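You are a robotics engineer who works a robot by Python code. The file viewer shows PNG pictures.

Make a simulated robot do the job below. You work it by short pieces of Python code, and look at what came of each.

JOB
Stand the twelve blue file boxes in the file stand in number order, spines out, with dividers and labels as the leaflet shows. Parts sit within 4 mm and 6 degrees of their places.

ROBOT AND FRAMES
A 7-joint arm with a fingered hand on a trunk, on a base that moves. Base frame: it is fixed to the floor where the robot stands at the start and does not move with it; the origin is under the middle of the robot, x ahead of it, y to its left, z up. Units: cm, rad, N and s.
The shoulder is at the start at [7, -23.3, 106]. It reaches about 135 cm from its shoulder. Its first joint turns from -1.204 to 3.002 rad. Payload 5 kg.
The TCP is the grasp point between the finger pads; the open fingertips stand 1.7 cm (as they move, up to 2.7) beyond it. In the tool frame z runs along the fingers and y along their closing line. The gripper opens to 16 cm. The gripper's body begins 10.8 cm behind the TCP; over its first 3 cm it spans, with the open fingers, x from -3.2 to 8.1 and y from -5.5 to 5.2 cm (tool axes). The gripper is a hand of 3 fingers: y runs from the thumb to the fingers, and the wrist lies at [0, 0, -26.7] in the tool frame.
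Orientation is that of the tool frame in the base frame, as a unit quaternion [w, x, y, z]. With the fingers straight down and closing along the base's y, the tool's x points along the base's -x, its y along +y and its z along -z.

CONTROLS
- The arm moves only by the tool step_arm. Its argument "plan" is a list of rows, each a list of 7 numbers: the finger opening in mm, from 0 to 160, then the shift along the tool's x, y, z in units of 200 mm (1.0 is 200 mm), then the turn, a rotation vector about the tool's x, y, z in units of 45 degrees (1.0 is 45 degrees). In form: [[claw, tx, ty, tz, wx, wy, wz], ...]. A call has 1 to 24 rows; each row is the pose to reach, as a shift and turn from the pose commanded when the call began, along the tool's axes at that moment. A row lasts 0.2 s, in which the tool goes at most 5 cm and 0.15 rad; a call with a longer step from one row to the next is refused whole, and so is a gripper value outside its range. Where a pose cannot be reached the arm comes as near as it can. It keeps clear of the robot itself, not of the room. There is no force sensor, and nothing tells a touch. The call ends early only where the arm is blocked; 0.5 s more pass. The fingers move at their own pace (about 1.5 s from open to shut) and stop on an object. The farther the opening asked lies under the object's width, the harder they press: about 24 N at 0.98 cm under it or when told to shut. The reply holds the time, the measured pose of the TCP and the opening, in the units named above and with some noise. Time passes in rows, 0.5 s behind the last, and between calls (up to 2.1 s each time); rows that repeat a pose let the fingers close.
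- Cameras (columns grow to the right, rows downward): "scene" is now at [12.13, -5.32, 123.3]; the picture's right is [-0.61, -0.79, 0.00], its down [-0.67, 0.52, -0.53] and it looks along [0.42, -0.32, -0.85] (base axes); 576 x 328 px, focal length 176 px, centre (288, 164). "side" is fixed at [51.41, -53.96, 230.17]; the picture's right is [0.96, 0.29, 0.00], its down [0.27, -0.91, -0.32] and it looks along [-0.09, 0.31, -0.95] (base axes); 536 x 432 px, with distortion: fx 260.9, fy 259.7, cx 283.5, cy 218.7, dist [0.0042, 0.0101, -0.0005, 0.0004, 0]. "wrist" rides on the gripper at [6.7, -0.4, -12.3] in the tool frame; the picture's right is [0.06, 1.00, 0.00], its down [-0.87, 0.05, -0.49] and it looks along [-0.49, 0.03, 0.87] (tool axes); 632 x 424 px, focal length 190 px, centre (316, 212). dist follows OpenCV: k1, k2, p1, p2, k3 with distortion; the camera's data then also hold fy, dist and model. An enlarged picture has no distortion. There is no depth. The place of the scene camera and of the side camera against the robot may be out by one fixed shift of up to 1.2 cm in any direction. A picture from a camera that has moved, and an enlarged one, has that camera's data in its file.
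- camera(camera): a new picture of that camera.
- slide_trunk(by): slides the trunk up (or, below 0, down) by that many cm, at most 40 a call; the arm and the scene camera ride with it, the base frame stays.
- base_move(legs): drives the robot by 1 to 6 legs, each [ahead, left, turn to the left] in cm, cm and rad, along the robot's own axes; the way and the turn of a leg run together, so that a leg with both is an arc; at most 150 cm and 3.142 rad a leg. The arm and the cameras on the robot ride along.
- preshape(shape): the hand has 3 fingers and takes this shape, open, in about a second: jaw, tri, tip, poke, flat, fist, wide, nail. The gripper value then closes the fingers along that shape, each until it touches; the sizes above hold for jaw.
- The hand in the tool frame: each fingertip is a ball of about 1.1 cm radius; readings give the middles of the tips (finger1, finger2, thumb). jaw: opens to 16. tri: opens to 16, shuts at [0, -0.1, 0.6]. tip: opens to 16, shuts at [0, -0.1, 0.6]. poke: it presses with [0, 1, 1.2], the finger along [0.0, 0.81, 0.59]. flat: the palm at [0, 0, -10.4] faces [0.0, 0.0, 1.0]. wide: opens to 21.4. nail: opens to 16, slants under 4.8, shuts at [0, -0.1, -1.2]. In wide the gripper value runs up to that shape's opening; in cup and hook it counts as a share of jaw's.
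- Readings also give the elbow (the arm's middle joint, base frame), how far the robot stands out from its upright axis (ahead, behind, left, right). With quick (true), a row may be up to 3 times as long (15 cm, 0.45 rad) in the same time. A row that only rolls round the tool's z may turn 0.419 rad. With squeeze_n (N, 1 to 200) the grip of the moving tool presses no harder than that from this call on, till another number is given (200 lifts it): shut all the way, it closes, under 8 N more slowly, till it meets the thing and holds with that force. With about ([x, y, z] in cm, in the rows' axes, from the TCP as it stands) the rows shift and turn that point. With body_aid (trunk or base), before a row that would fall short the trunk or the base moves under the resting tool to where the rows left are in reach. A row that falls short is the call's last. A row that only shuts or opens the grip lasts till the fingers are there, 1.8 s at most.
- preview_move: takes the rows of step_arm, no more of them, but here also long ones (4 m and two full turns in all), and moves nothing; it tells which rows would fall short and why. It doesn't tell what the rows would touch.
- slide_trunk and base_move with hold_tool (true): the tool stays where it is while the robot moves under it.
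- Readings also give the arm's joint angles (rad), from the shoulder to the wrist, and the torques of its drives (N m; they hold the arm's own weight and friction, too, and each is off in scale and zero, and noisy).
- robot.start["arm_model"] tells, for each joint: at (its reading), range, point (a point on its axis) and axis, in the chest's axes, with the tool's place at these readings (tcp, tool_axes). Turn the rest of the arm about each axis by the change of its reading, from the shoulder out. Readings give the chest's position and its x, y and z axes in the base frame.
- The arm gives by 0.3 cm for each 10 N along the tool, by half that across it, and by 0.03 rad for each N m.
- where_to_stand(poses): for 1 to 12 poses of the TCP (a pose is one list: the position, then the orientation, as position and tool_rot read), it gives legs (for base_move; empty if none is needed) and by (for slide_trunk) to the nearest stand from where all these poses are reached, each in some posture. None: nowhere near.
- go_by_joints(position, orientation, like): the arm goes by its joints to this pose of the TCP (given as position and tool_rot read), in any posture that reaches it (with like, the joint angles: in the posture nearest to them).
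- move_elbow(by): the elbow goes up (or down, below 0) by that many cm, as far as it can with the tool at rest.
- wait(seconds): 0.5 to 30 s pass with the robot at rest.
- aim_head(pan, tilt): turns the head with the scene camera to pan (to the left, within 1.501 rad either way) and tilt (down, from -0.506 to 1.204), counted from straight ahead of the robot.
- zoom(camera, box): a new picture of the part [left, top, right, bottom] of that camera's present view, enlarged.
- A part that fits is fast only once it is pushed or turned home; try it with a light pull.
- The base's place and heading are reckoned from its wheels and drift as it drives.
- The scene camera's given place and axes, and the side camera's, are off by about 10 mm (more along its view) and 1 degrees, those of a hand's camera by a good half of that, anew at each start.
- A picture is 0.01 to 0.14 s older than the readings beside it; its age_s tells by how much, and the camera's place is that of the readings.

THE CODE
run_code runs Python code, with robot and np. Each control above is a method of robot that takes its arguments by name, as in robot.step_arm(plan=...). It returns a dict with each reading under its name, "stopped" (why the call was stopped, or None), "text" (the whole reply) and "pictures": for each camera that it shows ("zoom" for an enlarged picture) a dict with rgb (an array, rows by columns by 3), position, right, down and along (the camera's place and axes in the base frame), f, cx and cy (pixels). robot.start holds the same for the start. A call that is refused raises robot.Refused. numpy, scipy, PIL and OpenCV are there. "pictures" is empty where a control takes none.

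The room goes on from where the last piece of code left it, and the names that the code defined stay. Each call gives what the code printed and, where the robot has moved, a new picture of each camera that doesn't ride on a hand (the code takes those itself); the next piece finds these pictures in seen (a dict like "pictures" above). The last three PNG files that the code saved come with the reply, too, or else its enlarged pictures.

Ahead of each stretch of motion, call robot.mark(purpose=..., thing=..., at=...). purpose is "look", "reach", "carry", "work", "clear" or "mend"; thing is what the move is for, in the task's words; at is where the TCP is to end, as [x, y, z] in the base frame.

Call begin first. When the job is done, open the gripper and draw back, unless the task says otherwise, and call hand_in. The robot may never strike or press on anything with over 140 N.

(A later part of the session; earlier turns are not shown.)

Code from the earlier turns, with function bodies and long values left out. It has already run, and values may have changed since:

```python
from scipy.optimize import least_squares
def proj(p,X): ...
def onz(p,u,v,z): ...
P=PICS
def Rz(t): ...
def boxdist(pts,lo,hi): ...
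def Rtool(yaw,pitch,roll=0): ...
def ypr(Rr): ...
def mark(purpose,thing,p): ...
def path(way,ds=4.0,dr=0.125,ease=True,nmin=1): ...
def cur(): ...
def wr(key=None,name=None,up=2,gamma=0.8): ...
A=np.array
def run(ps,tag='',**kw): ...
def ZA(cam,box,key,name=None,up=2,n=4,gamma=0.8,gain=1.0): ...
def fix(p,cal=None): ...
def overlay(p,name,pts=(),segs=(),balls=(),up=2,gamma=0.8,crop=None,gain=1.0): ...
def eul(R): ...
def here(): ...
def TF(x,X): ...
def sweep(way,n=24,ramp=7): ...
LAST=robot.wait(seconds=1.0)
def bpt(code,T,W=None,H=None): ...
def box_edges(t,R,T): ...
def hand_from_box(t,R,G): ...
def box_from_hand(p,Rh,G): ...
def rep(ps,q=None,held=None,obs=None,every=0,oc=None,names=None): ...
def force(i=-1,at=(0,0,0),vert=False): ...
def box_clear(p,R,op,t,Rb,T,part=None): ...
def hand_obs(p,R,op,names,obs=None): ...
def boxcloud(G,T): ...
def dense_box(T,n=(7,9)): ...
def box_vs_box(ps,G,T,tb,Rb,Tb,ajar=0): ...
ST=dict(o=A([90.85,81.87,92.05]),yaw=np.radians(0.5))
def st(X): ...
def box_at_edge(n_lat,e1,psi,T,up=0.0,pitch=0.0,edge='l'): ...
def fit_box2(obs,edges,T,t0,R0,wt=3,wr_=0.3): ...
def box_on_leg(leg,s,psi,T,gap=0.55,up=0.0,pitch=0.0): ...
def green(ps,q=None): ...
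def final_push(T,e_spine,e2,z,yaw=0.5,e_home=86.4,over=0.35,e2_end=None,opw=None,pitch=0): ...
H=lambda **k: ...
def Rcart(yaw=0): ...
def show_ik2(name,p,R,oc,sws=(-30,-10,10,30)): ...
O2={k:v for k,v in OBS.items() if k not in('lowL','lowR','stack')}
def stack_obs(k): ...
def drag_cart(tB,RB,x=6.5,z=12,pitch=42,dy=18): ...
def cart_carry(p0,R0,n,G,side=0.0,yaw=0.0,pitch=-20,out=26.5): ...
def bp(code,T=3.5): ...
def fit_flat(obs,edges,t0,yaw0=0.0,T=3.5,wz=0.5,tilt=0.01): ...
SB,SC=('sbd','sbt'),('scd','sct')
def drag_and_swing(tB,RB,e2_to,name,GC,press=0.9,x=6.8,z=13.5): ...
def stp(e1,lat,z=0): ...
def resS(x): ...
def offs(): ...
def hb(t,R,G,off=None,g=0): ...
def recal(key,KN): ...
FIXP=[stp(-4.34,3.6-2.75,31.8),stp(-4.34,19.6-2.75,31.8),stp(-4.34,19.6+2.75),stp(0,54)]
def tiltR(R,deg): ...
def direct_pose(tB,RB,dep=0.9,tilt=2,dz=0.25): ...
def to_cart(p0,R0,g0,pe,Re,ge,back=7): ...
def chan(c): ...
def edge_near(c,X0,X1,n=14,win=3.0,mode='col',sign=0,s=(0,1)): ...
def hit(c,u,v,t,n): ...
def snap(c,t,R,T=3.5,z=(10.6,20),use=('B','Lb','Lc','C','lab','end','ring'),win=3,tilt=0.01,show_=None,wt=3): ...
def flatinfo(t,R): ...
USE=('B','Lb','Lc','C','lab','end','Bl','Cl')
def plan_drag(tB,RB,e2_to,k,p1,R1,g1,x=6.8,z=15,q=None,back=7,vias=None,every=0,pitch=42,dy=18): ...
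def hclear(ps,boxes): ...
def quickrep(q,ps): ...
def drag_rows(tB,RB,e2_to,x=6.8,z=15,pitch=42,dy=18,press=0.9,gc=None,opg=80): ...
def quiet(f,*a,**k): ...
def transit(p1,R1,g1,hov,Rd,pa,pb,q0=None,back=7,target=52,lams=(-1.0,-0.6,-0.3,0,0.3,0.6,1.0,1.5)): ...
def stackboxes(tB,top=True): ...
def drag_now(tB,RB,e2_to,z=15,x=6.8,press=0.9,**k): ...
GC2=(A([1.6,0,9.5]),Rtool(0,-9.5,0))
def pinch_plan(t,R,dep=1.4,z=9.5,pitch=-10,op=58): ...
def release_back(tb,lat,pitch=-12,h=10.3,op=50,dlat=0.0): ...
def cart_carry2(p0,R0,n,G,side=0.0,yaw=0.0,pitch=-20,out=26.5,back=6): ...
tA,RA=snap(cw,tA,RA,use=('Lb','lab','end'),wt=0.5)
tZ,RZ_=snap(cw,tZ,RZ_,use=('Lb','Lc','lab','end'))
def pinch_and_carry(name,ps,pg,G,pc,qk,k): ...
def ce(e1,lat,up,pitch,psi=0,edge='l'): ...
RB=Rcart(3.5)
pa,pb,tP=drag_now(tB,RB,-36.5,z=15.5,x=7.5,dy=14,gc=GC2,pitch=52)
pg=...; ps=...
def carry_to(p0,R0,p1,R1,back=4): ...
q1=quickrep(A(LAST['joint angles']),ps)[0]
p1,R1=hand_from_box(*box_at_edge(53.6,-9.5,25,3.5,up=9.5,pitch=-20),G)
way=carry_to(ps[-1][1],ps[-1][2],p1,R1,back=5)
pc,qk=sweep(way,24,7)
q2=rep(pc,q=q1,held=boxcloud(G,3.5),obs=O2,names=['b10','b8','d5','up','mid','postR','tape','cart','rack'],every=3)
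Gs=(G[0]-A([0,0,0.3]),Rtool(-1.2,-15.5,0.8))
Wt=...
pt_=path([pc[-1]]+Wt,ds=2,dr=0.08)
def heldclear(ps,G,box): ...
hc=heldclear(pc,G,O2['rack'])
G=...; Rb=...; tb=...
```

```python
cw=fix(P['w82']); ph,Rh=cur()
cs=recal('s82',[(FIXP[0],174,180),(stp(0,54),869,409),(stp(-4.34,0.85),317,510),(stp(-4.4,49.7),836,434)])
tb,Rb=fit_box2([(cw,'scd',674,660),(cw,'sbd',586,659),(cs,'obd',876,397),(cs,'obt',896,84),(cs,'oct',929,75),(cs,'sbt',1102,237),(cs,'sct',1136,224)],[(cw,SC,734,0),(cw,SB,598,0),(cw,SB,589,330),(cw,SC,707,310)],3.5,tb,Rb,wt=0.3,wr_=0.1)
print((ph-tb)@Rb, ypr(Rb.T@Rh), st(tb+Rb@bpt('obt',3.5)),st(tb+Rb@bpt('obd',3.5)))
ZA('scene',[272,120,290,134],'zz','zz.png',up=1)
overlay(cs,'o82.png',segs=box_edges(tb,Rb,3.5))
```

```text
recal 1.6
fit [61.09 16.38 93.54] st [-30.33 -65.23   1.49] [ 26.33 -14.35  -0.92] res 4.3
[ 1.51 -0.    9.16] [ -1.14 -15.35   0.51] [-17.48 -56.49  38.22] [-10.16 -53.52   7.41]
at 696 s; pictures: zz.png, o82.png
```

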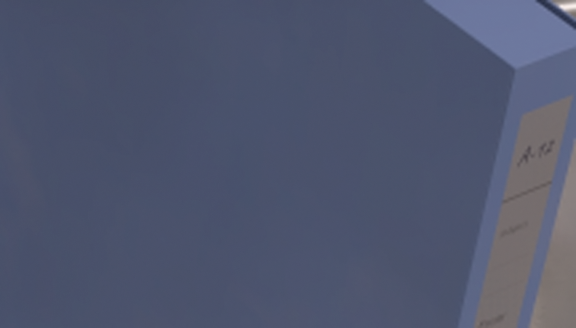

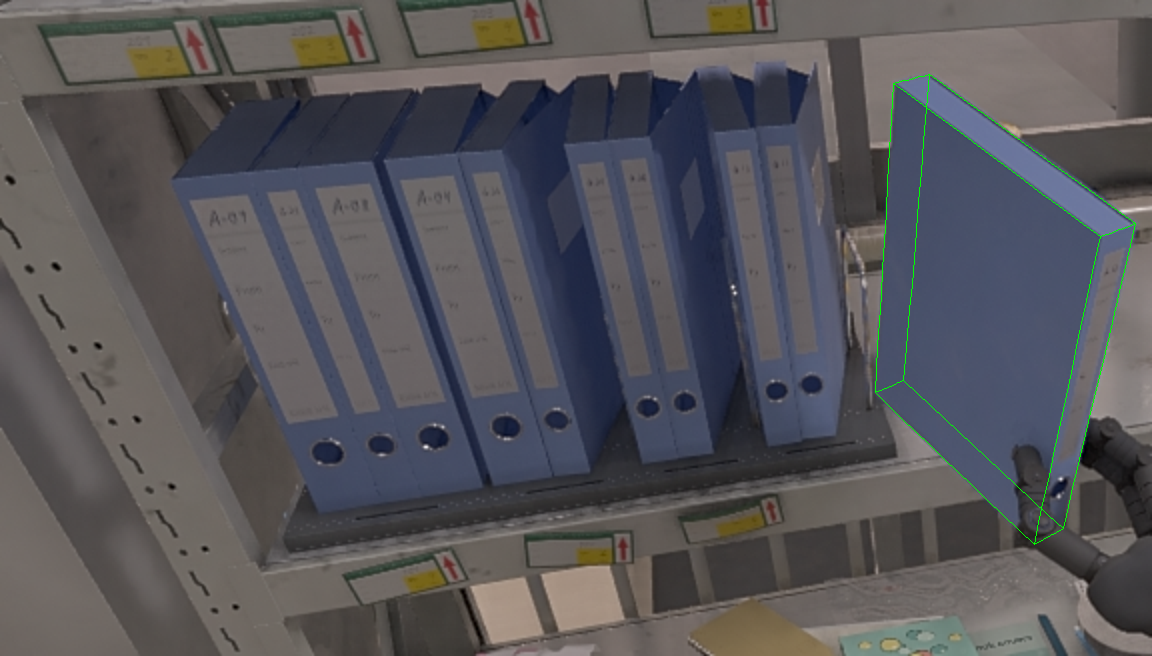

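```python
G=(A([1.35,0.0,9.3]),Rtool(-1.0,-15.7,0.6)); off=offs(); print(off[0],eul(off[1]))
W=[here(),ce(-6.0,51.9,5.4,-13,25),ce(-2.3,49.95,3.8,-11,25)]
ps=path(W,ds=1.8,dr=0.05)
T11=(stp(-4.35,47.95),Rz(ST['yaw']-np.radians(4.5)))
rep(ps,held=boxcloud(G,3.5),obs=O2,names=['d5','up','mid','tray','tape'])
print(box_vs_box([(g,p-off[0],off[1].T@R) for g,p,R in ps],G,3.5,*T11,3.5).round(2))
mark('carry','file box 12',ps[-1][1])
run(ps,'mouth12')
print(force(-1)); wr('w83'); wr('w83')
ZA('scene',[145,85,285,185],'s83','s83.png'); ZA('scene',[232,128,272,150],'z83','z83.png')
```

```text
[ 0.13 -0.11 -0.06] [ 0.24 -0.19  0.27]
rows 7 q [-0.43  0.56  0.53  1.76  0.29  0.33  2.31] sw 50 marg 0.59 j1 err 0.00 body 14.5 green 51.8 arm 28.2 mid hand 0.0 b10 [6, 41]
    {'d5': 0.3, 'up': 4.2, 'mid': 3.4, 'tray': 2.7, 'tape': 10.1}
[5.98 4.58 3.2  1.94 1.07 0.42 0.08]
mouth12 t 697.9 stop None room [ 68.13  20.02 100.74] ypr [ 24.6  -27.24   0.65] open 3.18 q [-0.44  0.56  0.53  1.78  0.3   0.33  2.3 ] el [-2. -7. 88.] zc 132.09
   model [-0.43  0.56  0.53  1.76  0.29  0.33  2.31]
(array([-1.9, -1.8, -2.3]), array([2. , 1.1, 1. ]), array([ 4.6, -0.9,  2.1,  1.2, -0.1,  0.4, -0. ]))
at 698 s; pictures: scene, side, s83.png, z83.png
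```

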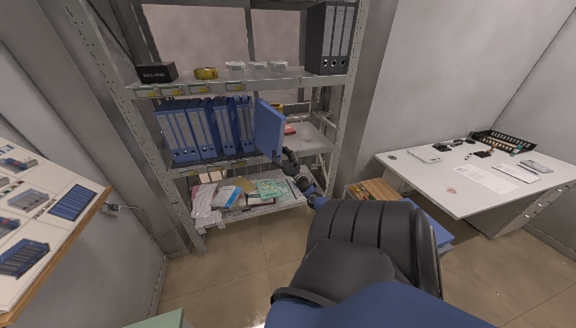

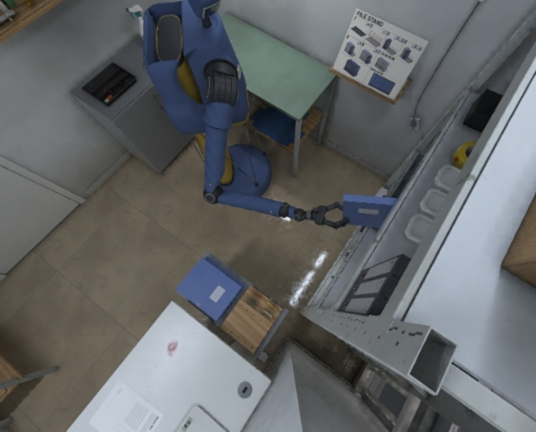

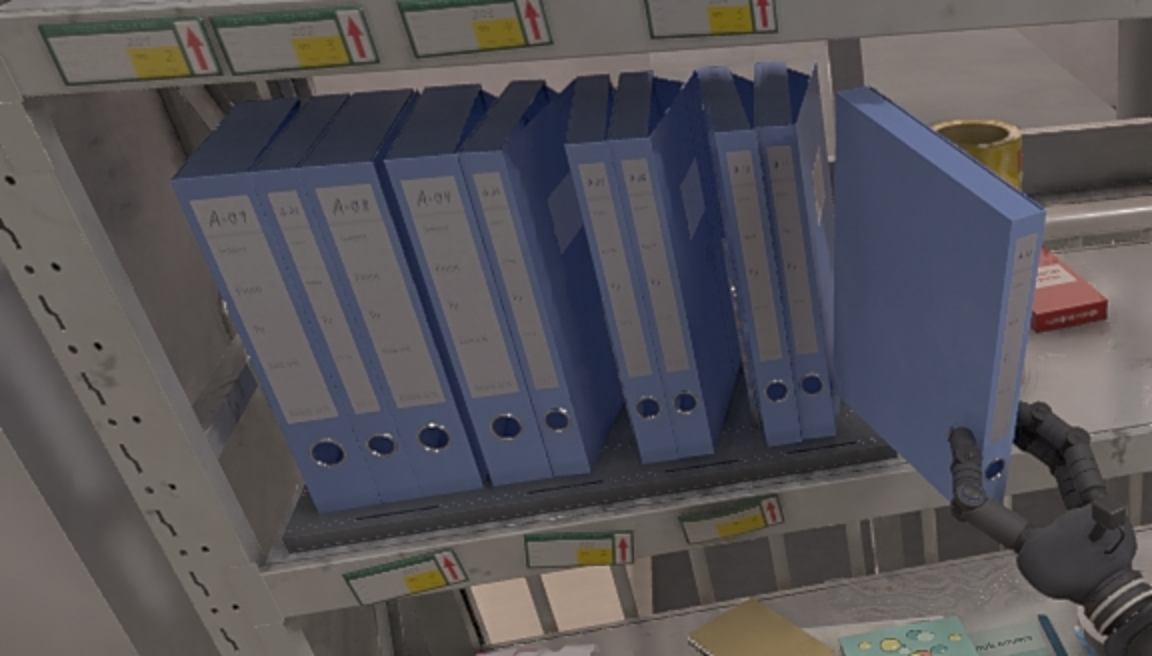

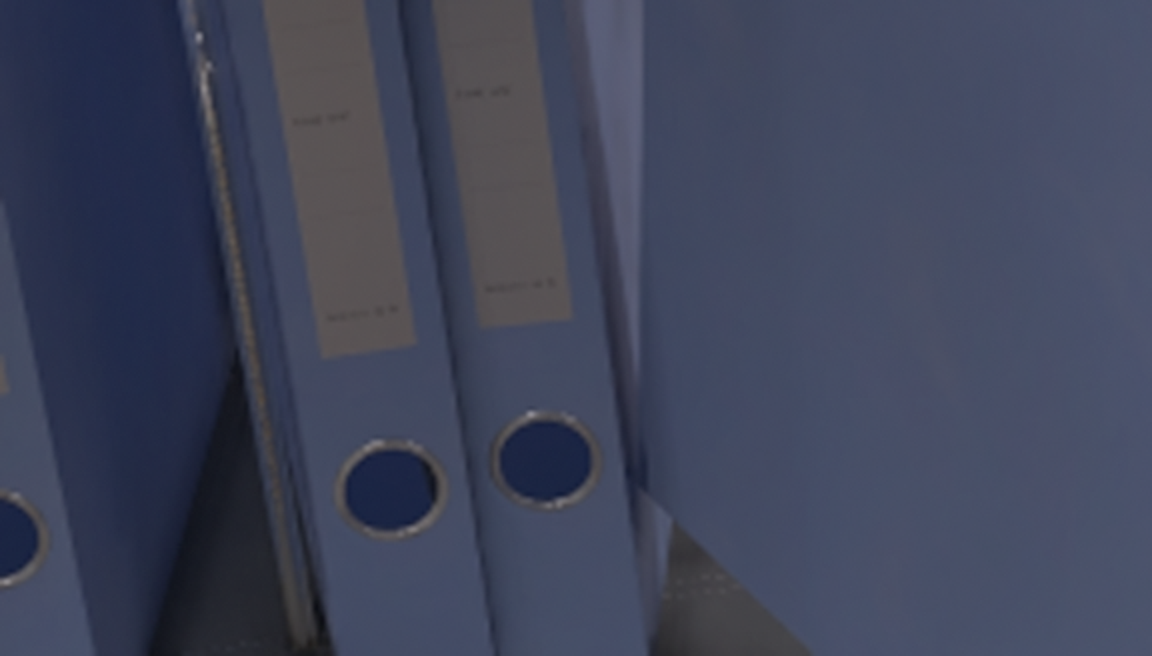

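```python
cw=fix(P['w83']); ph,Rh=cur()
cs=recal('s83',[(FIXP[0],174,180),(stp(-4.34,0.85),317,510),(stp(-4.4,49.7),836,434)])
tb,Rb=fit_box2([(cw,'scd',674,660),(cw,'sbd',586,659),(cs,'obd',836,400),(cs,'obt',837,92),(cs,'oct',870,87),(cs,'sbt',1009,222),(cs,'sct',1045,209)],[(cw,SC,734,0),(cw,SB,598,0),(cw,SB,589,330),(cw,SC,707,310)],3.5,*box_from_hand(ph,Rh,G),wt=0.3,wr_=0.1)
print((ph-tb)@Rb, ypr(Rb.T@Rh), st(tb+Rb@bpt('obd',3.5)),st(tb+Rb@bpt('ocd',3.5)),'leg in box frame',(stp(0,54,3)-tb)@Rb)
def leg_way(leg,G,off,L): return [hb(*box_on_leg(leg,s,psi,3.5,gap=gp,up=up,pitch=pt),G,off) for s,psi,gp,up,pt in L]
G=(A([1.35,0.0,9.25]),Rtool(-1.0,-16.3,0.6)); off=offs()
W=[here()]+leg_way(54,G,off,[(1.0,21,0.65,3.4,-10),(2.4,14,0.55,3.1,-9),(4.8,7.5,0.5,2.6,-7),(9,3.5,0.45,1.5,-3.7),(13.5,2.2,0.35,0.6,-1.4),(16.6,2.0,0.3,0,0)])
ps=path(W,ds=1.8,dr=0.06)
rep(ps,held=boxcloud(G,3.5),obs=O2,names=['up','mid','tray','tape'])
for g,p,R in ps:
    t,Rb_=box_from_hand(p-off[0],off[1].T@R,G); print(st(t),st(t+Rb_@bpt('obd',3.5)),st(t+Rb_@bpt('ocd',3.5)),eul(Rb_).round(1))
print([box_clear(ps[-1][1]-off[0],ps[-1][2],op,*T11,3.5) for op in (3.1,4.8)])
```

```text
recal 1.7
fit [68.22 20.04 91.51] st [-23.16 -61.63  -0.54] [ 24.57 -10.66   0.16] res 7.8
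[1.61 0.05 9.09] [  0.08 -16.58   0.49] [ -2.34 -50.41   3.9 ] [ -0.91 -53.6    3.89] leg in box frame [24.5  -2.49 -1.  ]
rows 14 q [ 0.06  0.52  0.31  1.59  0.43 -0.13  1.92] sw 29 marg 0.70 j4 err 0.00 body 13.7 green 43.9 arm 15.5 mid hand -1.2 b10 [13, 1]
    {'up': 6.2, 'mid': 1.6, 'tray': 0.0, 'tape': 9.2}
[-22.46 -60.84  -0.72] [ -1.51 -49.85   3.68] [ -0.11 -53.06   3.68] [ 24.  -10.6  -0.1]
[-21.87 -59.5   -0.77] [ -0.26 -49.73   3.35] [  0.94 -53.02   3.35] [20.6 -9.9  0. ]
[-21.55 -58.05  -0.72] [  0.63 -49.57   3.2 ] [  1.63 -52.93   3.2 ] [17.2 -9.4  0. ]
[-21.11 -56.63  -0.63] [  1.57 -49.46   3.04] [  2.38 -52.86   3.04] [13.8 -8.8  0. ]
[-20.2  -55.23  -0.47] [  2.88 -49.27   2.81] [  3.51 -52.72   2.81] [10.8 -7.8  0. ]
[-18.99 -54.15  -0.31] [  4.42 -49.38   2.55] [  4.87 -52.85   2.55] [ 7.8 -6.8  0. ]
[-17.56 -53.42  -0.18] [  6.02 -49.26   2.17] [  6.38 -52.74   2.16] [ 6.3 -5.6  0. ]
[-16.03 -52.92  -0.08] [  7.69 -49.34   1.78] [  7.96 -52.83   1.78] [ 4.9 -4.4  0. ]
[-14.44 -52.63  -0.04] [  9.38 -49.5    1.38] [  9.58 -52.99   1.38] [ 3.8 -3.4  0. ]
[-12.79 -52.45  -0.01] [ 11.07 -49.52   1.05] [ 11.24 -53.01   1.05] [ 3.3 -2.5  0. ]
[-11.14 -52.33   0.01] [ 12.76 -49.6    0.72] [ 12.9  -53.09   0.72] [ 2.9 -1.7  0. ]
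[ -9.47 -52.26   0.02] [ 14.44 -49.62   0.4 ] [ 14.57 -53.12   0.4 ] [ 2.6 -0.9  0. ]
[ -8.14 -52.22   0.01] [ 15.79 -49.61   0.13] [ 15.91 -53.11   0.13] [ 2.5 -0.3  0. ]
[ -7.47 -52.21   0.  ] [ 16.46 -49.62   0.  ] [ 16.58 -53.12   0.  ] [ 2.5  0.  -0. ]
[0.08, 0.17]
at 698 s; pictures: none, as the robot has not moved
```

```python
W=[here()]+leg_way(54,G,off,[(1.0,21,0.7,3.4,-10),(2.4,13.5,0.55,3.1,-9),(4.8,6.5,0.5,2.6,-7),(9,2.8,0.42,1.5,-3.7),(13.5,1.8,0.33,0.6,-1.4),(16.5,1.7,0.3,0,0)])
ps=path(W,ds=1.6,dr=0.05)
mark('carry','file box 12',ps[-1][1])
run(ps,'in12')
print(force(-1)); wr('w84'); wr('w84','w84.png')
cw=fix(P['w84']); ph,Rh=cur()
tb,Rb=snap(cw,*box_from_hand(ph,Rh,G),use=('Lb','Lc','C','lab','end','Cl'),win=5,tilt=0.03); print((ph-tb)@Rb, ypr(Rb.T@Rh),st(tb),eul(Rb))
ZA('scene',[145,85,285,185],'s84','s84.png')
```

```text
in12 t 701.7 stop None room [ 84.77  29.63 101.41] ypr [  0.96 -16.17   0.78] open 3.11 q [ 0.05  0.51  0.32  1.61  0.45 -0.14  1.9 ] el [12. 10. 84.] zc 131.8
   model [ 0.06  0.51  0.31  1.59  0.44 -0.13  1.91]
(array([-6.1,  1.1,  2.8]), array([2.7, 0.8, 0.8]), array([ 0.3, -1.9,  1.5, -3.6, -0.1, -1.2,  0. ]))
snap [83.05 29.89 92.19] n 33 med 0.27 bad 2
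[ 1.72 -0.2   9.23] [ -0.35 -16.18   0.05] [ -8.26 -51.91   0.14] [1.51 0.   0.71]
at 703 s; pictures: scene, side, w84.png, s84.png
```

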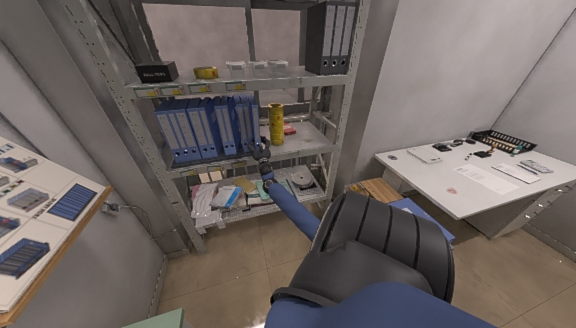

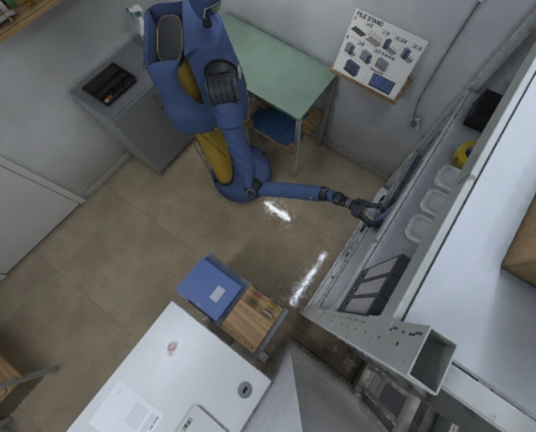

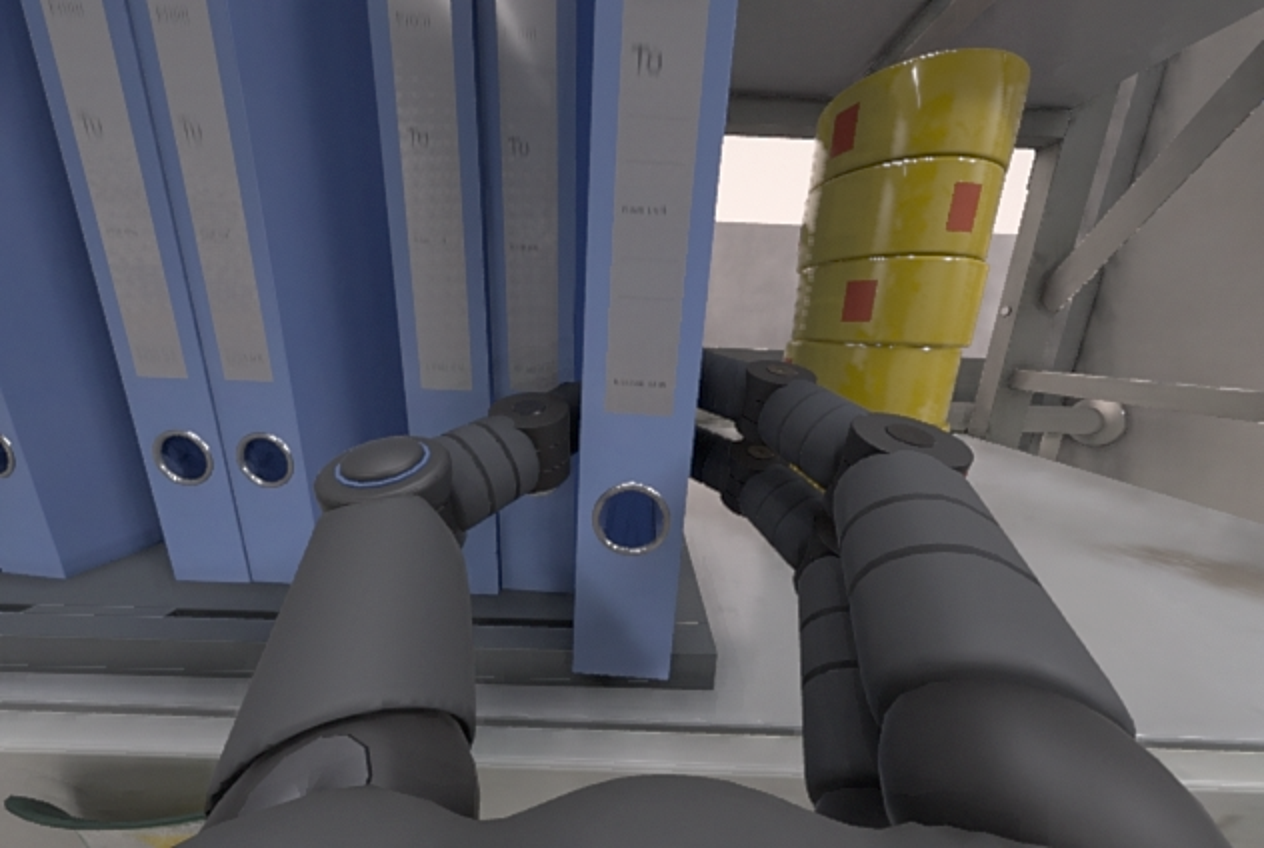

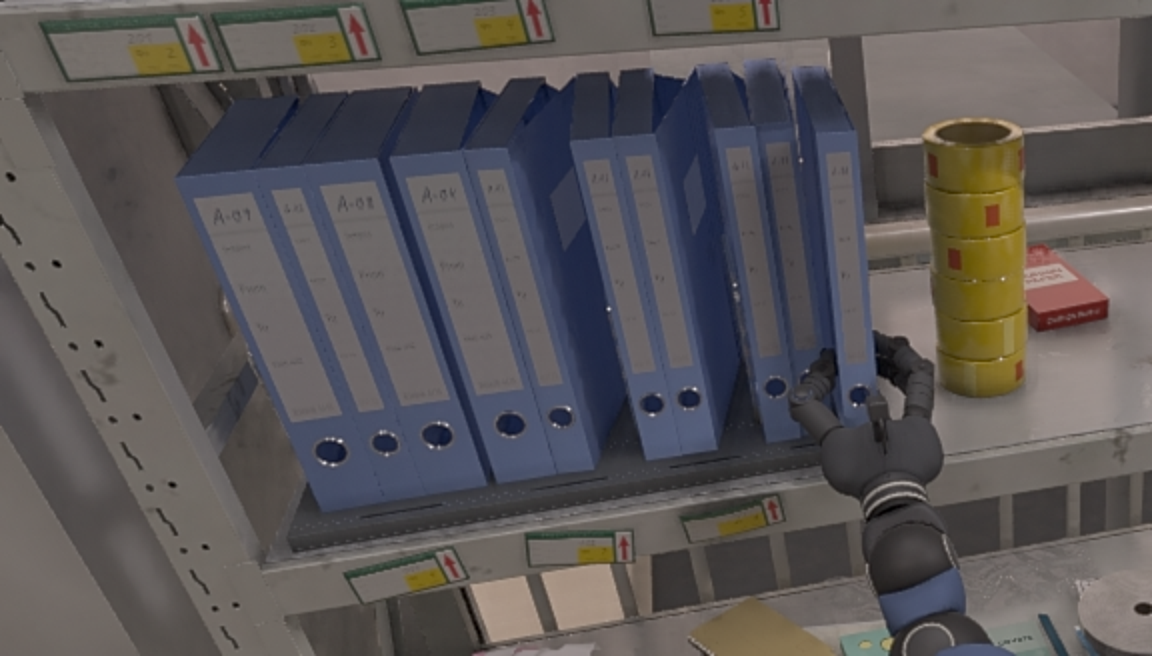

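```python
g0,p0,R0=here()
tB=A([8.0,-42.1,61.05]); RB=Rcart(1.5); OFFC=A([0.35,-0.15,-0.2])
hov,Rd,pa,pb,tP=drag_rows(tB,RB,-34.2,z=15.5,x=6.1,dy=14,gc=GC2,pitch=54,opg=70)
p1=p0+A([0,0.2,0])
pc,qk,qb=transit(p0,R0,50,hov,Rd,pa,pb,back=7,target=50)
print(hclear(pc,stackboxes(tB))[-9:].round(1),hclear(pa,stackboxes(tB,False)).round(1),hclear(pb,stackboxes(tB,False)).round(1))
print([box_clear(p-offs()[0],R,g/10,tb,Rb,3.5) for g,p,R in pc[:7]])
rep(pc,obs=O2,names=['mid','postR','tape','rack'])
```

```text
-1.0 True {'sw': 29, 'marg': 0.15, 'j': 5, 'body': 5.6, 'err': 0.03, 'arm': 15.8} {'sw': 60, 'marg': 0.08, 'j': 5, 'body': 4.0, 'err': 0.04, 'arm': 20.3} [-0.59  0.09  0.61  1.49  1.39 -0.43  0.57]
[15.6 12.5  9.   6.6  4.4  2.6  1.6  1.2  1.1] [1.1 1.1 1.1 1.8 2.3 2.3 2.3 2.3 2.3 2.3] [3.4 5.  5.6 6.1 5.6 4.6 3.7 3.  2.5 2.3]
[0.61, 0.64, 1.28, 4.67, 6.64, 8.21, 11.39]
rows 24 q [-0.38  0.05  1.48  1.69 -0.   -1.19  0.69] sw 29 marg 0.15 j5 err 0.03 body 5.6 green 36.4 arm 15.8 mid hand -0.9 b10 [0, 1]
    {'mid': 5.5, 'postR': 28.7, 'tape': 9.4, 'rack': 9.7}
at 703 s; pictures: none, as the robot has not moved
```

```python
for dy in (17,20):
    hov,Rd,pa,pb,tP=drag_rows(tB,RB,-34.2,z=15.5,x=6.0,dy=dy,gc=GC2,pitch=54,opg=70)
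    pc,qk,qb=transit(p0,R0,50,hov,Rd,pa,pb,back=7,target=52)
    print(hclear(pc,stackboxes(tB))[-9:].round(1),hclear(pa,stackboxes(tB,False)).round(1),hclear(pb,stackboxes(tB,False)).round(1))
```

```text
-1.0 True {'sw': 30, 'marg': 0.14, 'j': 5, 'body': 5.3, 'err': 0.03, 'arm': 15.8} {'sw': 58, 'marg': 0.11, 'j': 5, 'body': 3.6, 'err': 0.04, 'arm': 20.2} [-0.58  0.07  0.64  1.5   1.36 -0.4   0.55]
[15.5 12.2  8.9  6.6  4.3  2.5  1.5  1.1  1. ] [1.  1.  1.  1.7 2.3 2.3 2.3 2.3 2.3 2.3] [3.5 5.  5.6 6.1 5.5 4.6 3.7 3.  2.5 2.3]
-1.0 True {'sw': 32, 'marg': 0.14, 'j': 5, 'body': 5.1, 'err': 0.04, 'arm': 15.8} {'sw': 56, 'marg': 0.15, 'j': 5, 'body': 3.3, 'err': 0.05, 'arm': 20.0} [-0.56  0.04  0.68  1.51  1.32 -0.37  0.54]
[15.4 12.   8.8  6.6  4.1  2.2  1.3  0.8  0.7] [0.7 0.7 0.7 1.4 2.3 2.3 2.3 2.3 2.3 2.3] [3.5 5.1 5.7 6.1 5.3 4.4 3.6 2.9 2.5 2.3]
at 703 s; pictures: none, as the robot has not moved
```

```python
hov,Rd,pa,pb,tP=drag_rows(tB,RB,-34.2,z=15.5,x=5.9,dy=18.5,gc=GC2,pitch=54,opg=70)
pc,qk,qb=transit(p0,R0,50,hov,Rd,pa,pb,back=7,target=52)
print(hclear(pc,stackboxes(tB))[-4:].round(1))
mark('clear','file box 12',p0-A([7,0,0]))
if run([(50,p0,R0)],'open12'):
    wr('w85'); wr('w85','w85.png')
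    mark('reach','next file box',hov)
    run(pc,'toA',quick=qk)
    wr('w86'); wr('w86','w86.png'); print(here()[1],offs()[0])
    ZA('scene',[145,85,285,185],'s86','s86.png')
```

```text
-1.0 True {'sw': 31, 'marg': 0.14, 'j': 5, 'body': 5.2, 'err': 0.03, 'arm': 15.8} {'sw': 57, 'marg': 0.13, 'j': 5, 'body': 3.4, 'err': 0.05, 'arm': 20.2} [-0.57  0.05  0.66  1.5   1.34 -0.39  0.55]
[2.5 1.5 1.1 1. ]
open12 t 704.1 stop None room [ 85.02  29.59 101.23] ypr [  0.81 -16.08   0.79] open 4.99 q [ 0.06  0.51  0.32  1.61  0.44 -0.14  1.9 ] el [13. 10. 84.] zc 131.9
   model [ 0.06  0.51  0.32  1.58  0.43 -0.13  1.91]
toA t 710.1 stop None room [ 21.15 -40.51  61.23] ypr [-70.11  53.74 -89.68] open 15.99 q [-0.35  0.02  1.57  1.71 -0.12 -1.15  0.64] el [-22.  10.  79.] zc 131.84
   model [-0.41  0.03  1.51  1.7  -0.19 -1.15  0.78]
[ 21.36 -40.49  60.99] [ 0.21  0.01 -0.24]
at 710 s; pictures: scene, side, w85.png, w86.png, s86.png
```

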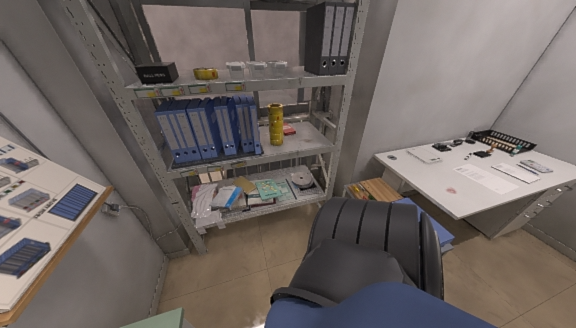

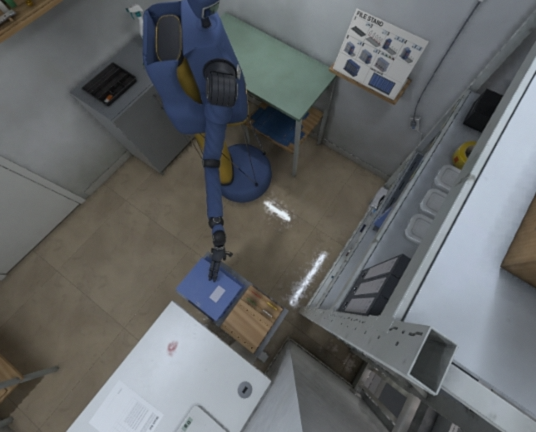

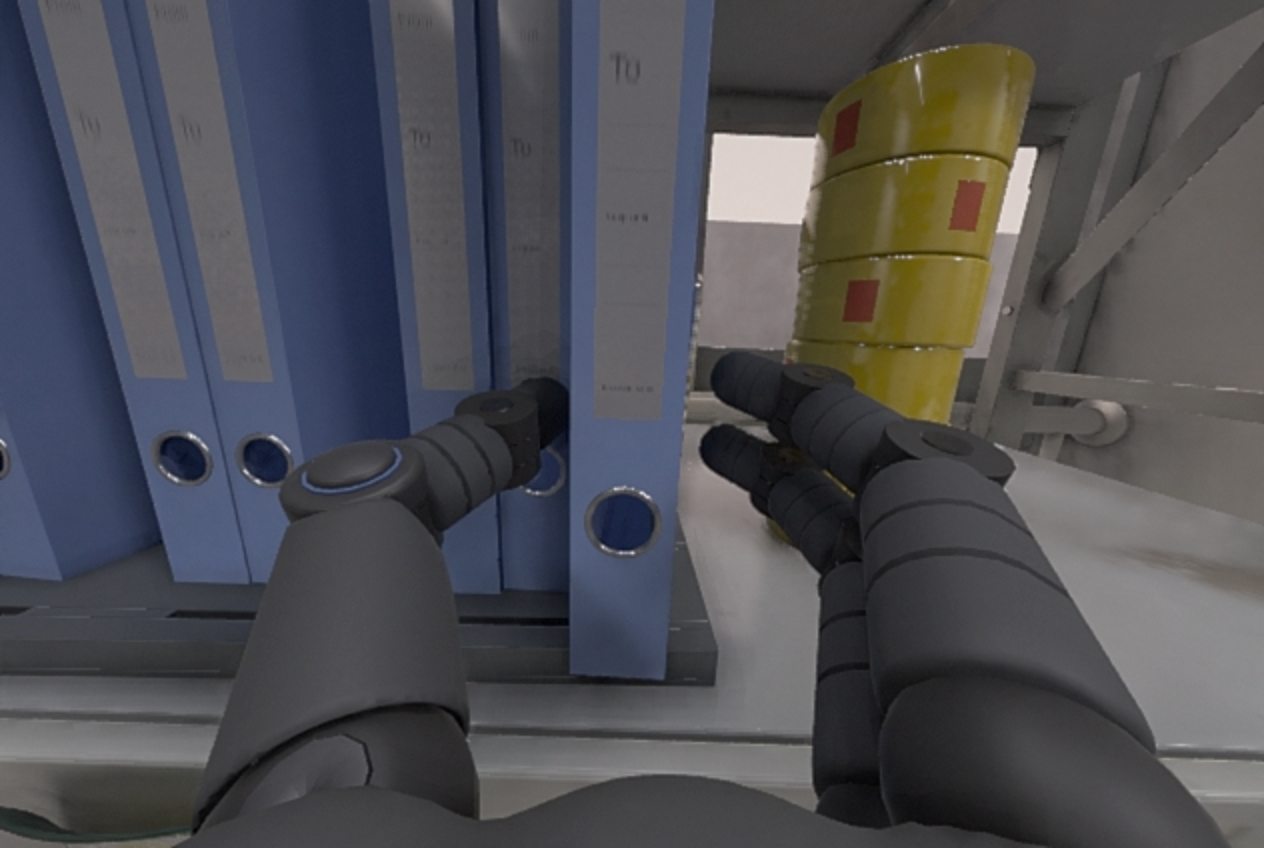

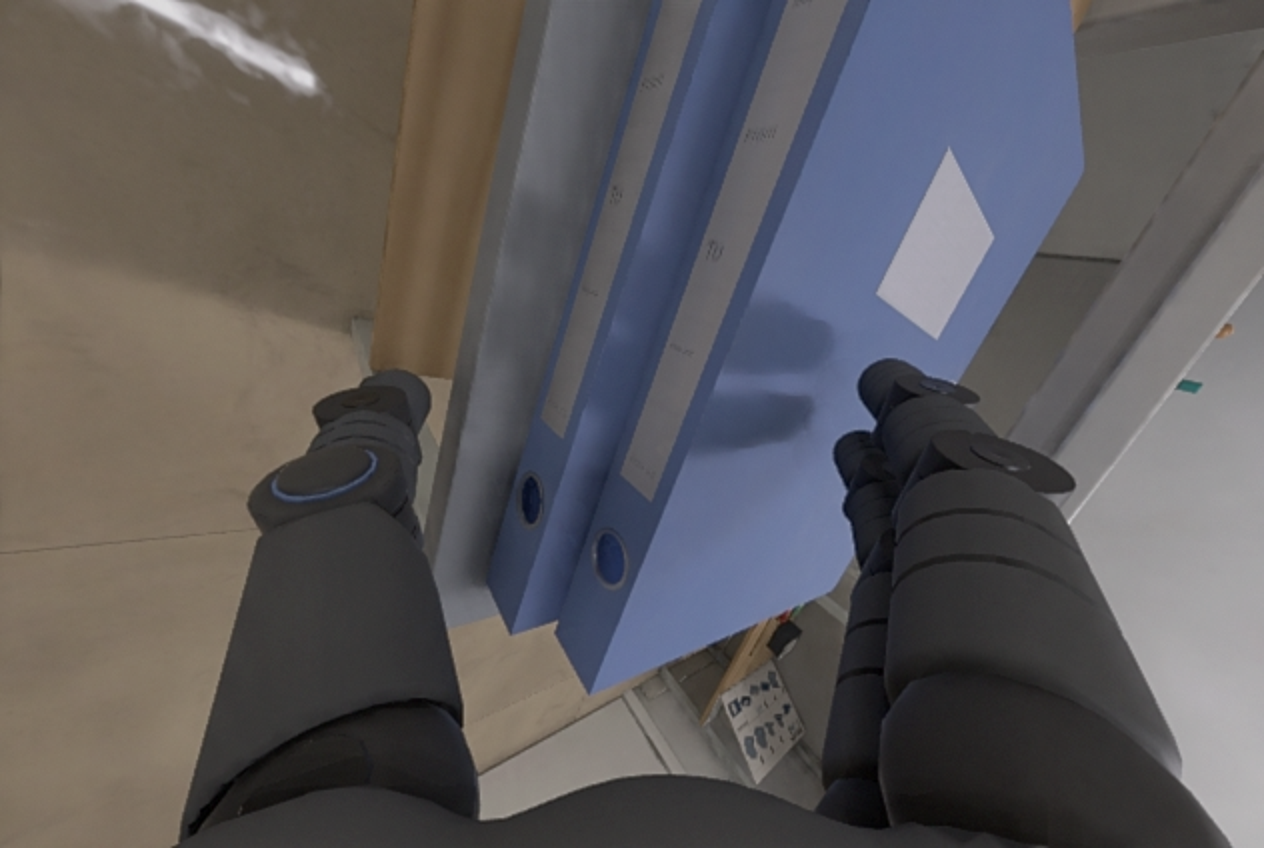

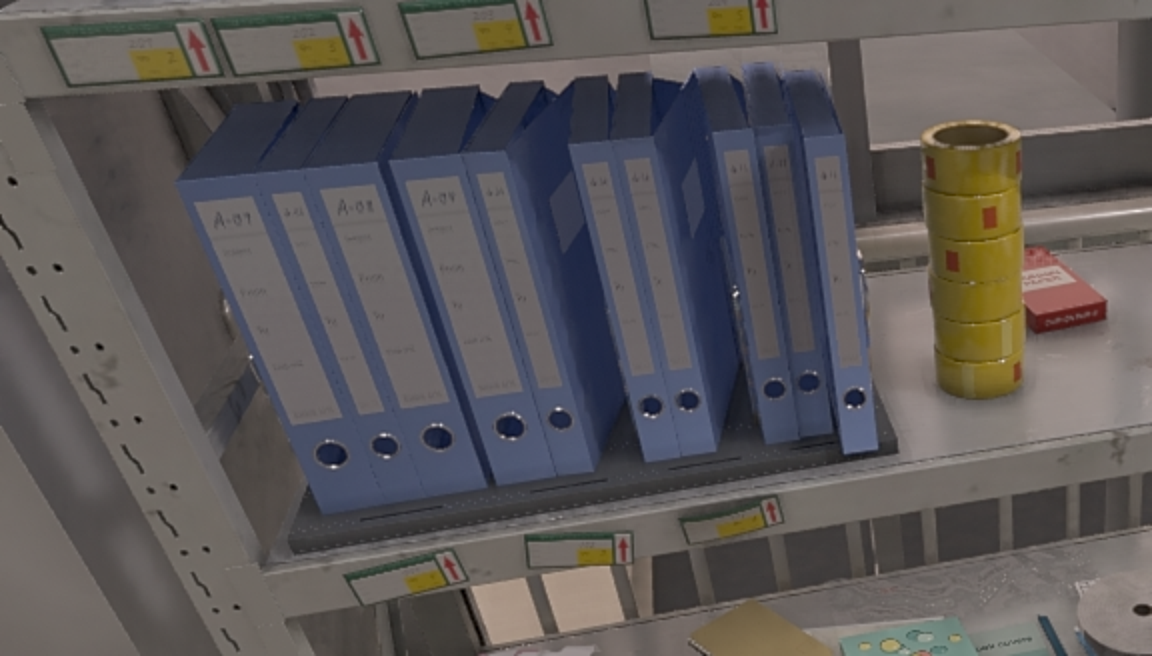

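```python
import cv2
def shift(k0,k1,u,v,h=22,w=None):
    w=w or h; a,b=[cv2.resize(P[k]['rgb'].astype(np.float32).mean(2),None,fx=2,fy=2,interpolation=cv2.INTER_CUBIC) for k in (k0,k1)]
    r=cv2.matchTemplate(b[v-h-9:v+h+9,u-w-9:u+w+9],a[v-h:v+h,u-w:u+w],cv2.TM_CCOEFF_NORMED); j,i=np.unravel_index(r.argmax(),r.shape)
    sub=lambda m,c,p:0.5*(m-p)/(m-2*c+p)
    return A([i-9+(sub(*r[j,i-1:i+2]) if 0<i<18 else 0),j-9+(sub(*r[j-1:j+2,i]) if 0<j<18 else 0)]).round(1),round(float(r.max()),2)
for nm,(u,v,h,w) in dict(shelfL=(405,575,25,55),shelfM=(580,550,20,50),shelfR=(730,522,22,48),tape=(975,260,50,50),slot1=(397,514,7,48),slot2=(565,488,7,45),slot3=(700,467,6,42),cornerL=(292,540,14,14),cornerR=(890,452,10,12),ring1=(328,453,18,18),ring4=(507,427,18,18),ring7=(648,408,14,14),ring8=(685,402,14,14)).items():
    print(nm,shift('s79','s86',u,v,h,w),shift('s54','s79',u,v,h,w))
```

```text
shelfL (array([-0.1,  0.1]), 0.99) (array([-0.2, -0.6]), 0.96)
shelfM (array([-0.1,  0.1]), 0.99) (array([-0. , -0.4]), 0.95)
shelfR (array([-0.1,  0.1]), 0.99) (array([ 0.1, -0.5]), 0.96)
tape (array([-0.1,  0.1]), 0.99) (array([ 0.2, -0.4]), 0.95)
slot1 (array([4.3, 0.1]), 0.93) (array([-3.5, -0.2]), 0.94)
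slot2 (array([ 6. , -1.9]), 0.91) (array([-3.1, -0.1]), 0.91)
slot3 (array([-1.6, -2. ]), 0.91) (array([-1.7,  0.2]), 0.59)
cornerL (array([3.2, 1.3]), 0.9) (array([-0.2, -0.7]), 0.91)
cornerR (array([ 1.6, -4.4]), 0.97) (array([ 0.1, -1. ]), 0.99)
ring1 (array([2.2, 0.5]), 0.79) (array([ 0.6, -0.4]), 0.85)
ring4 (array([ 2.5, -1.4]), 0.84) (array([-5.7, -0.1]), 0.97)
ring7 (array([ 3.1, -2.1]), 0.94) (array([-6.6, -9. ]), 0.5)
ring8 (array([ 3.4, -2.2]), 0.88) (array([-5. , -5.2]), 0.88)
at 710 s; pictures: none, as the robot has not moved
```

```python
cs=recal('s79',[(FIXP[0],175,182),(stp(0,54),869,410),(stp(-4.34,0.85),318,511)])
F=[((292,540),0,(3.3,1.2)),((890,452),0,(1.7,-4.5)),((328,453),6.4,(2.3,0.4)),((507,427),6.4,(2.6,-1.5)),((648,408),6.4,(3.2,-2.2)),((685,402),6.4,(3.5,-2.3))]
X0=[hit(cs,u,v,stp(0,0,z),A([0,0,1.])) for (u,v),z,d in F]
def mv(X,x): return ST['o']+A([x[0],x[1],0])+Rz(x[2])@(X-ST['o'])
o=least_squares(lambda x:np.concatenate([(proj(cs,mv(X,x))[0]-proj(cs,X)[0])*2-A(f[2]) for X,f in zip(X0,F)]),np.zeros(3)); print(o.x[:2].round(2),np.degrees(o.x[2]).round(2),o.fun.round(1))
ST_old=dict(ST); ST['o']=ST['o']+A([o.x[0],o.x[1],0]); ST['yaw']=ST['yaw']+o.x[2]; print(ST)
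c85=fix(P['w85'])
print([st(onz(c85,u/2,v/2,92.05)) for u,v in ((172,613),(28,609),(173,580),(250,582),(499,593),(716,653),(60,580))])
c59=fix(P['w59'])
FIXP=[stp(-4.34,3.6-2.75,31.8)]
```

```text
recal 1.5
[-0.27 -0.18] 1.14 [ 0.2 -0.2  0.2  0.   0.6  0.2  0.4  0.5 -0.5  0.  -1.  -0.1]
{'o': array([90.58, 81.69, 92.05]), 'yaw': np.float64(0.028674285663046)}
[array([ -6.74, -32.95,   0.  ]), array([ -6.73, -27.21,   0.  ]), array([ -4.68, -30.67,   0.  ]), array([ -4.67, -34.15,   0.  ]), array([ -4.95, -45.79,   0.  ]), array([ -8.11, -55.31,   0.  ]), array([ -4.9 , -25.93,   0.  ])]
at 710 s; pictures: none, as the robot has not moved
```

```python
cw=fix(P['w86'])
t,R=fit_flat([(cw,'scd',589,695),(cw,'sbd',555,632),(cw,'ring',609,559),(cw,'lab',637,489),(cw,'ocd',832,591),(cw,'oct',1085,170)],[(cw,SC,870,0)],A([8,-42.1,61.05]),1.5,wz=0.3)
t,R=snap(cw,t,R,use=('Lb','Lc','lab','end'),z=(10.6,22)); print(flatinfo(t,R))
print([onz(cw,u/2,v/2,55.8).round(1) for u,v in ((551,0),(490,280),(436,560))])
OFFC=offs()[0]
tB=A([t[0],t[1],61.0]); RB=Rcart(1.5)
pa,pb,tP=drag_now(tB,RB,-34.2,z=15.5,x=6.1,dy=18.5,gc=GC2,pitch=54,opg=70)
```

```text
flat [  8.08 -41.82  61.04] yaw 1.8 tilt [-2.9 -0.7] res 4.4
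snap [  7.93 -41.96  60.79] n 24 med 0.13 bad 0
(array([ 17.43, -41.66,  60.93]), array([ 1.8, -0.8,  0.8]))
[array([ 32.3, -36. ,  55.8]), array([ 23.9, -36. ,  55.8]), array([ 11.2, -36.3,  55.8])]
{'sw': 47, 'marg': 0.25, 'j': 5, 'body': 2.8, 'err': 0.04, 'arm': 20.1} 9 10
[1.  1.  1.1 1.9 2.3 2.3 2.3 2.3 2.3] [3.4 5.  5.6 6.  5.3 4.4 3.5 2.8 2.4 2.2] [0.16, 1.75, 2.32, 2.68, 2.85, 2.84, 2.68, 2.39, 2.1, 1.95]
at 710 s; pictures: none, as the robot has not moved
```

```python
mark('work','next file box',pa[-1][1])
if run(pa+pb,'dragA'):
    wr('w87'); wr('w87'); print(here()[1],offs()[0],tP)
    cw=fix(P['w87']); t,R=snap(cw,tP+A([0,0.3,0]),RB,use=USE,win=6,show_='o87.png'); print(flatinfo(t,R))
    ps,G,pg,Rg=pinch_plan(t,R,dep=1.35,op=48)
    print('thumb',[box_clear(pg,Rg,4.8,tZ,RZ_,3.5)],hand_obs(pg,Rg,4.8,['cart'],O2),hclear([(g,p-offs()[0],R_) for g,p,R_ in ps[:-1]],[O2['cart']]).round(1))
    ZA('side',[150,240,300,370],'zz','zz.png',up=1)
```

```text
dragA t 714.8 stop None room [ 16.67 -32.14  61.19] ypr [-78.65   4.14 -90.08] open 7.42 q [-0.53 -0.01  0.75  1.52  1.27 -0.31  0.52] el [-29.   7.  82.] zc 132.02
   model [-0.49 -0.03  0.81  1.53  1.21 -0.27  0.49]
[ 17.03 -32.45  60.96] [ 0.36 -0.31 -0.23] [  7.93 -34.45  61.  ]
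snap [  7.93 -33.15  61.27] n 51 med 0.35 bad 5
(array([ 17.43, -33.22,  61.19]), array([-0.4,  0.5, -0.1]))
{'sw': 47, 'marg': 0.18, 'j': 5, 'body': 4.5, 'err': 0.0, 'arm': 22.3} [ 17.42 -34.57  61.19] [-80.4   0.  -90. ]
thumb [3.24] {'cart': 0.7} [1.8 0.9 0.7]
at 715 s; pictures: scene, side, o87.png, zz.png
```

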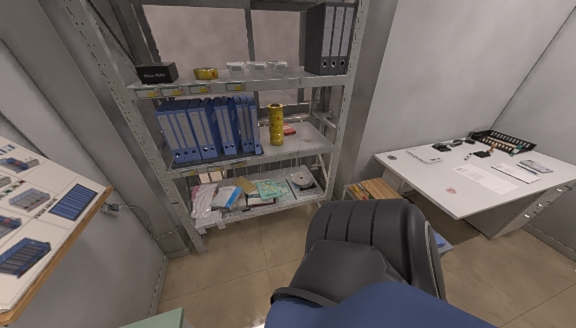

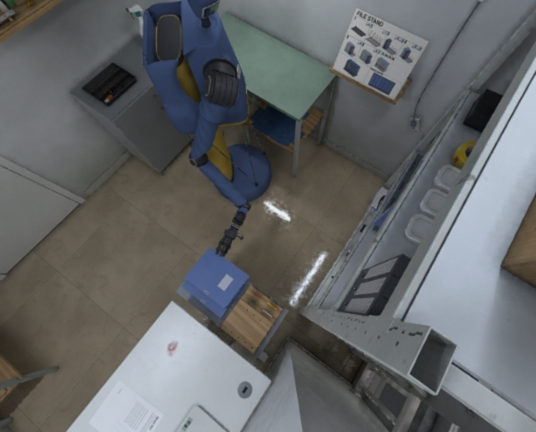

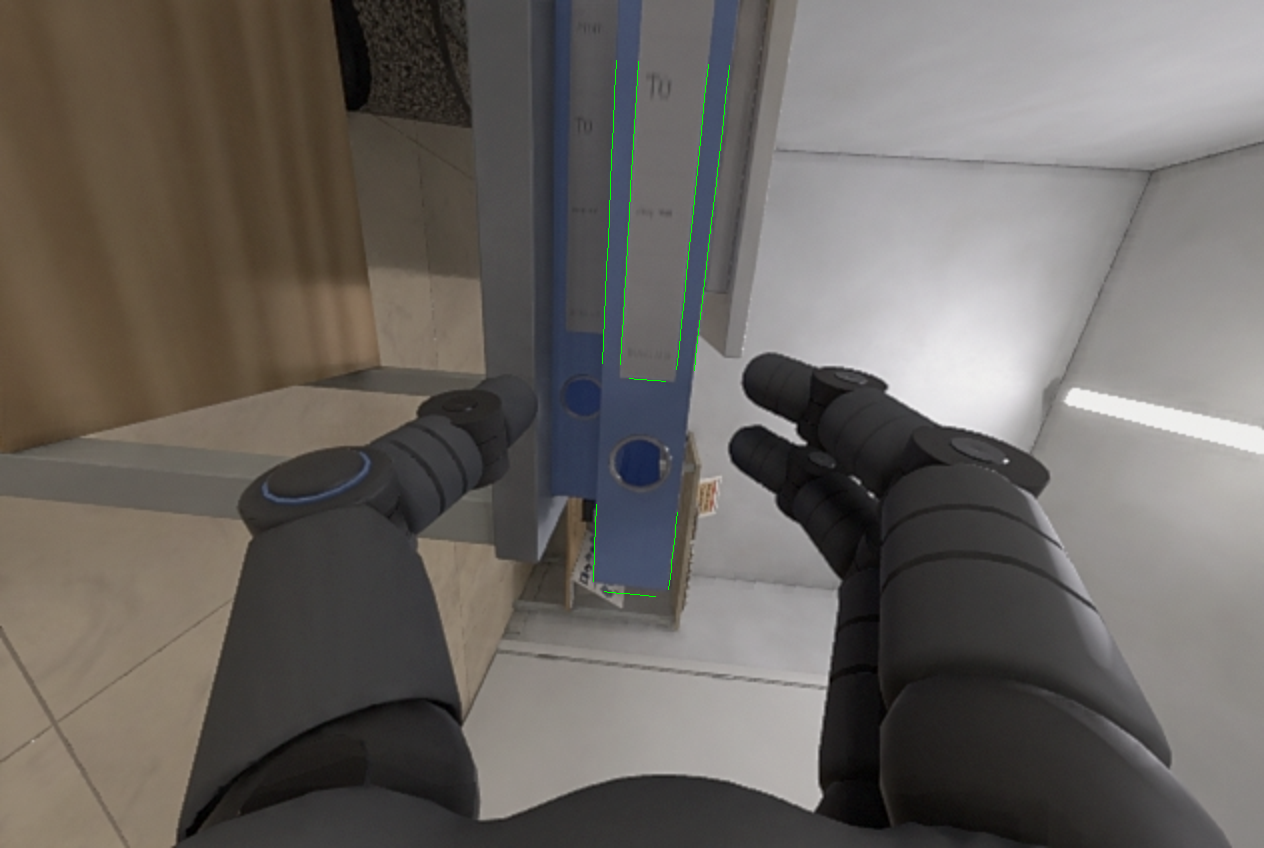

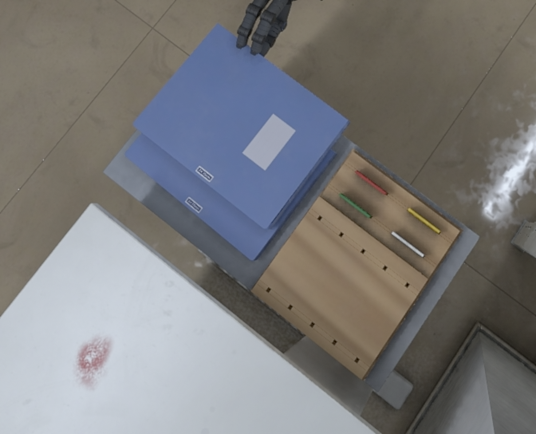

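```python
t,R=fit_flat([(cw,'scd',669,588),(cw,'sbd',596,582),(cw,'ring',640,463),(cw,'lab',647,380)],[(cw,SC,737,0),(cw,SB,618,0)],tP,1.0)
t,R=snap(cw,t,R,use=USE,win=2); print(flatinfo(t,R))
tZ,RZ_=snap(cw,A([8.86,-39.6,57.6]),Rcart(1.5),use=('Lb','lab','end'),win=5,wt=0.4); print(flatinfo(tZ,RZ_))
ps,G,pg,Rg=pinch_plan(t,R,dep=1.35,op=48)
print(hand_obs(pg,Rg,4.8,['cart'],O2),hclear([(g,p-offs()[0],R_) for g,p,R_ in ps[:-1]],[O2['cart']]).round(1))
def carry_low(p0,R0,p1,R1,back=4,lift=6):
    z0=p0[2]; y0=ypr(R0)[0]; y1,pt1,_=ypr(R1)
    return [(0,p0,R0),(0,p0+A([0.2,1.5,lift*0.45]),Rtool(y0,-4,-89)),(0,p0+A([2.5,4,lift+1]),Rtool(y0+4,-9,-86)),(0,p0+A([12,10,7+0.25*(82-z0)]),Rtool(-62,-15,-77)),(0,A([53-back,0.3*p1[1]-12,0.35*z0+0.65*p1[2]]),Rtool(-30+0.35*y1,-30,-42)),(0,p1-A([back*0.8,8,1.5]),Rtool(y1-9,pt1,-9)),(0,p1,R1)]
q1=quickrep(A(LAST['joint angles']),ps)[0]
p1,R1=hand_from_box(*box_at_edge(39.2,-9.8,13,3.5,up=9.5,pitch=-20),G); print(p1,ypr(R1))
way=carry_low(ps[-1][1],ps[-1][2],p1,R1,back=7); pc,qk=sweep(way,24,7)
O2['b12']=([83.5,27.5,92],[110,32,124]); O2['b10']=([87,31.8,92],[111,39.3,124])
q2=rep(pc,q=q1,held=boxcloud(G,3.5),obs=O2,names=['b12','b10','b8','up','mid','postR','tape','cart','rack'],every=4)
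print(heldclear(pc,G,O2['rack'])[:10],heldclear(pc,G,O2['b12'])[-10:],heldclear(pc,G,O2['desk']).min())
```

```text
flat [  7.85 -33.87  61.3 ] yaw 1.5 tilt [0.1 0.6] res 1.3
snap [  7.9  -33.66  61.23] n 55 med 0.32 bad 11
(array([ 17.4 , -33.42,  61.18]), array([ 1.4,  0.3, -0.1]))
snap [  9.03 -39.27  57.68] n 16 med 0.16 bad 2
(array([ 18.53, -39.07,  57.69]), array([ 1.3, -0. , -0.1]))
{'sw': 49, 'marg': 0.2, 'j': 5, 'body': 4.4, 'err': 0.0, 'arm': 21.9} [ 17.43 -34.77  61.18] [-78.6   0.  -90. ]
{'cart': 0.6} [2.  1.1 0.7 0.6]
[ 58.62  34.33 102.73] [ 14.64 -30.     0.  ]
sweep: max step 5.8 0.182
rows 24 q [-0.32  0.36  0.29  2.    0.48  0.17  1.9 ] sw 34 marg 0.16 j5 err 0.01 body 4.3 green 36.6 arm 22.0 cart hand 0.8 cart [0, 1]
    {'b12': 3.7, 'b10': 4.2, 'b8': 4.9, 'up': 7.9, 'mid': 8.4, 'postR': 15.6, 'tape': 16.1, 'cart': 0.8, 'rack': 3.3}
    [ 18. -35.  61.] [-79.  -0. -90.] [-0.49  0.03  0.79  1.41  1.25 -0.22  0.56] [-26.   7.  81.] 49
    [ 21. -30.  69.] [-73. -10. -85.] [-0.5   0.01  0.76  1.53  1.3  -0.06  0.56] [-27.   7.  81.] 47
    [ 36. -18.  78.] [-49. -17. -65.] [-0.53  0.07  0.63  1.71  1.12  0.11  0.83] [-26.   5.  82.] 45
    [46. -2. 88.] [-25. -30. -42.] [-0.53  0.15  0.51  1.82  0.94  0.34  1.22] [-23.   2.  83.] 43
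    [50. 17. 98.] [ -4. -28. -19.] [-0.52  0.24  0.39  2.07  0.69  0.2   1.51] [-19.  -1.  83.] 39
    [ 57.  32. 102.] [ 12. -30.  -2.] [-0.36  0.35  0.31  2.03  0.51  0.17  1.84] [-9.  1. 82.] 34
[ 3.3  3.3  3.6  5.2  9.3 12.5 15.1 16.1 15.4 17.1] [21.7 19.1 16.   9.5  5.8  3.7  4.   5.8  6.7  6.8] 10.3
at 715 s; pictures: none, as the robot has not moved
```

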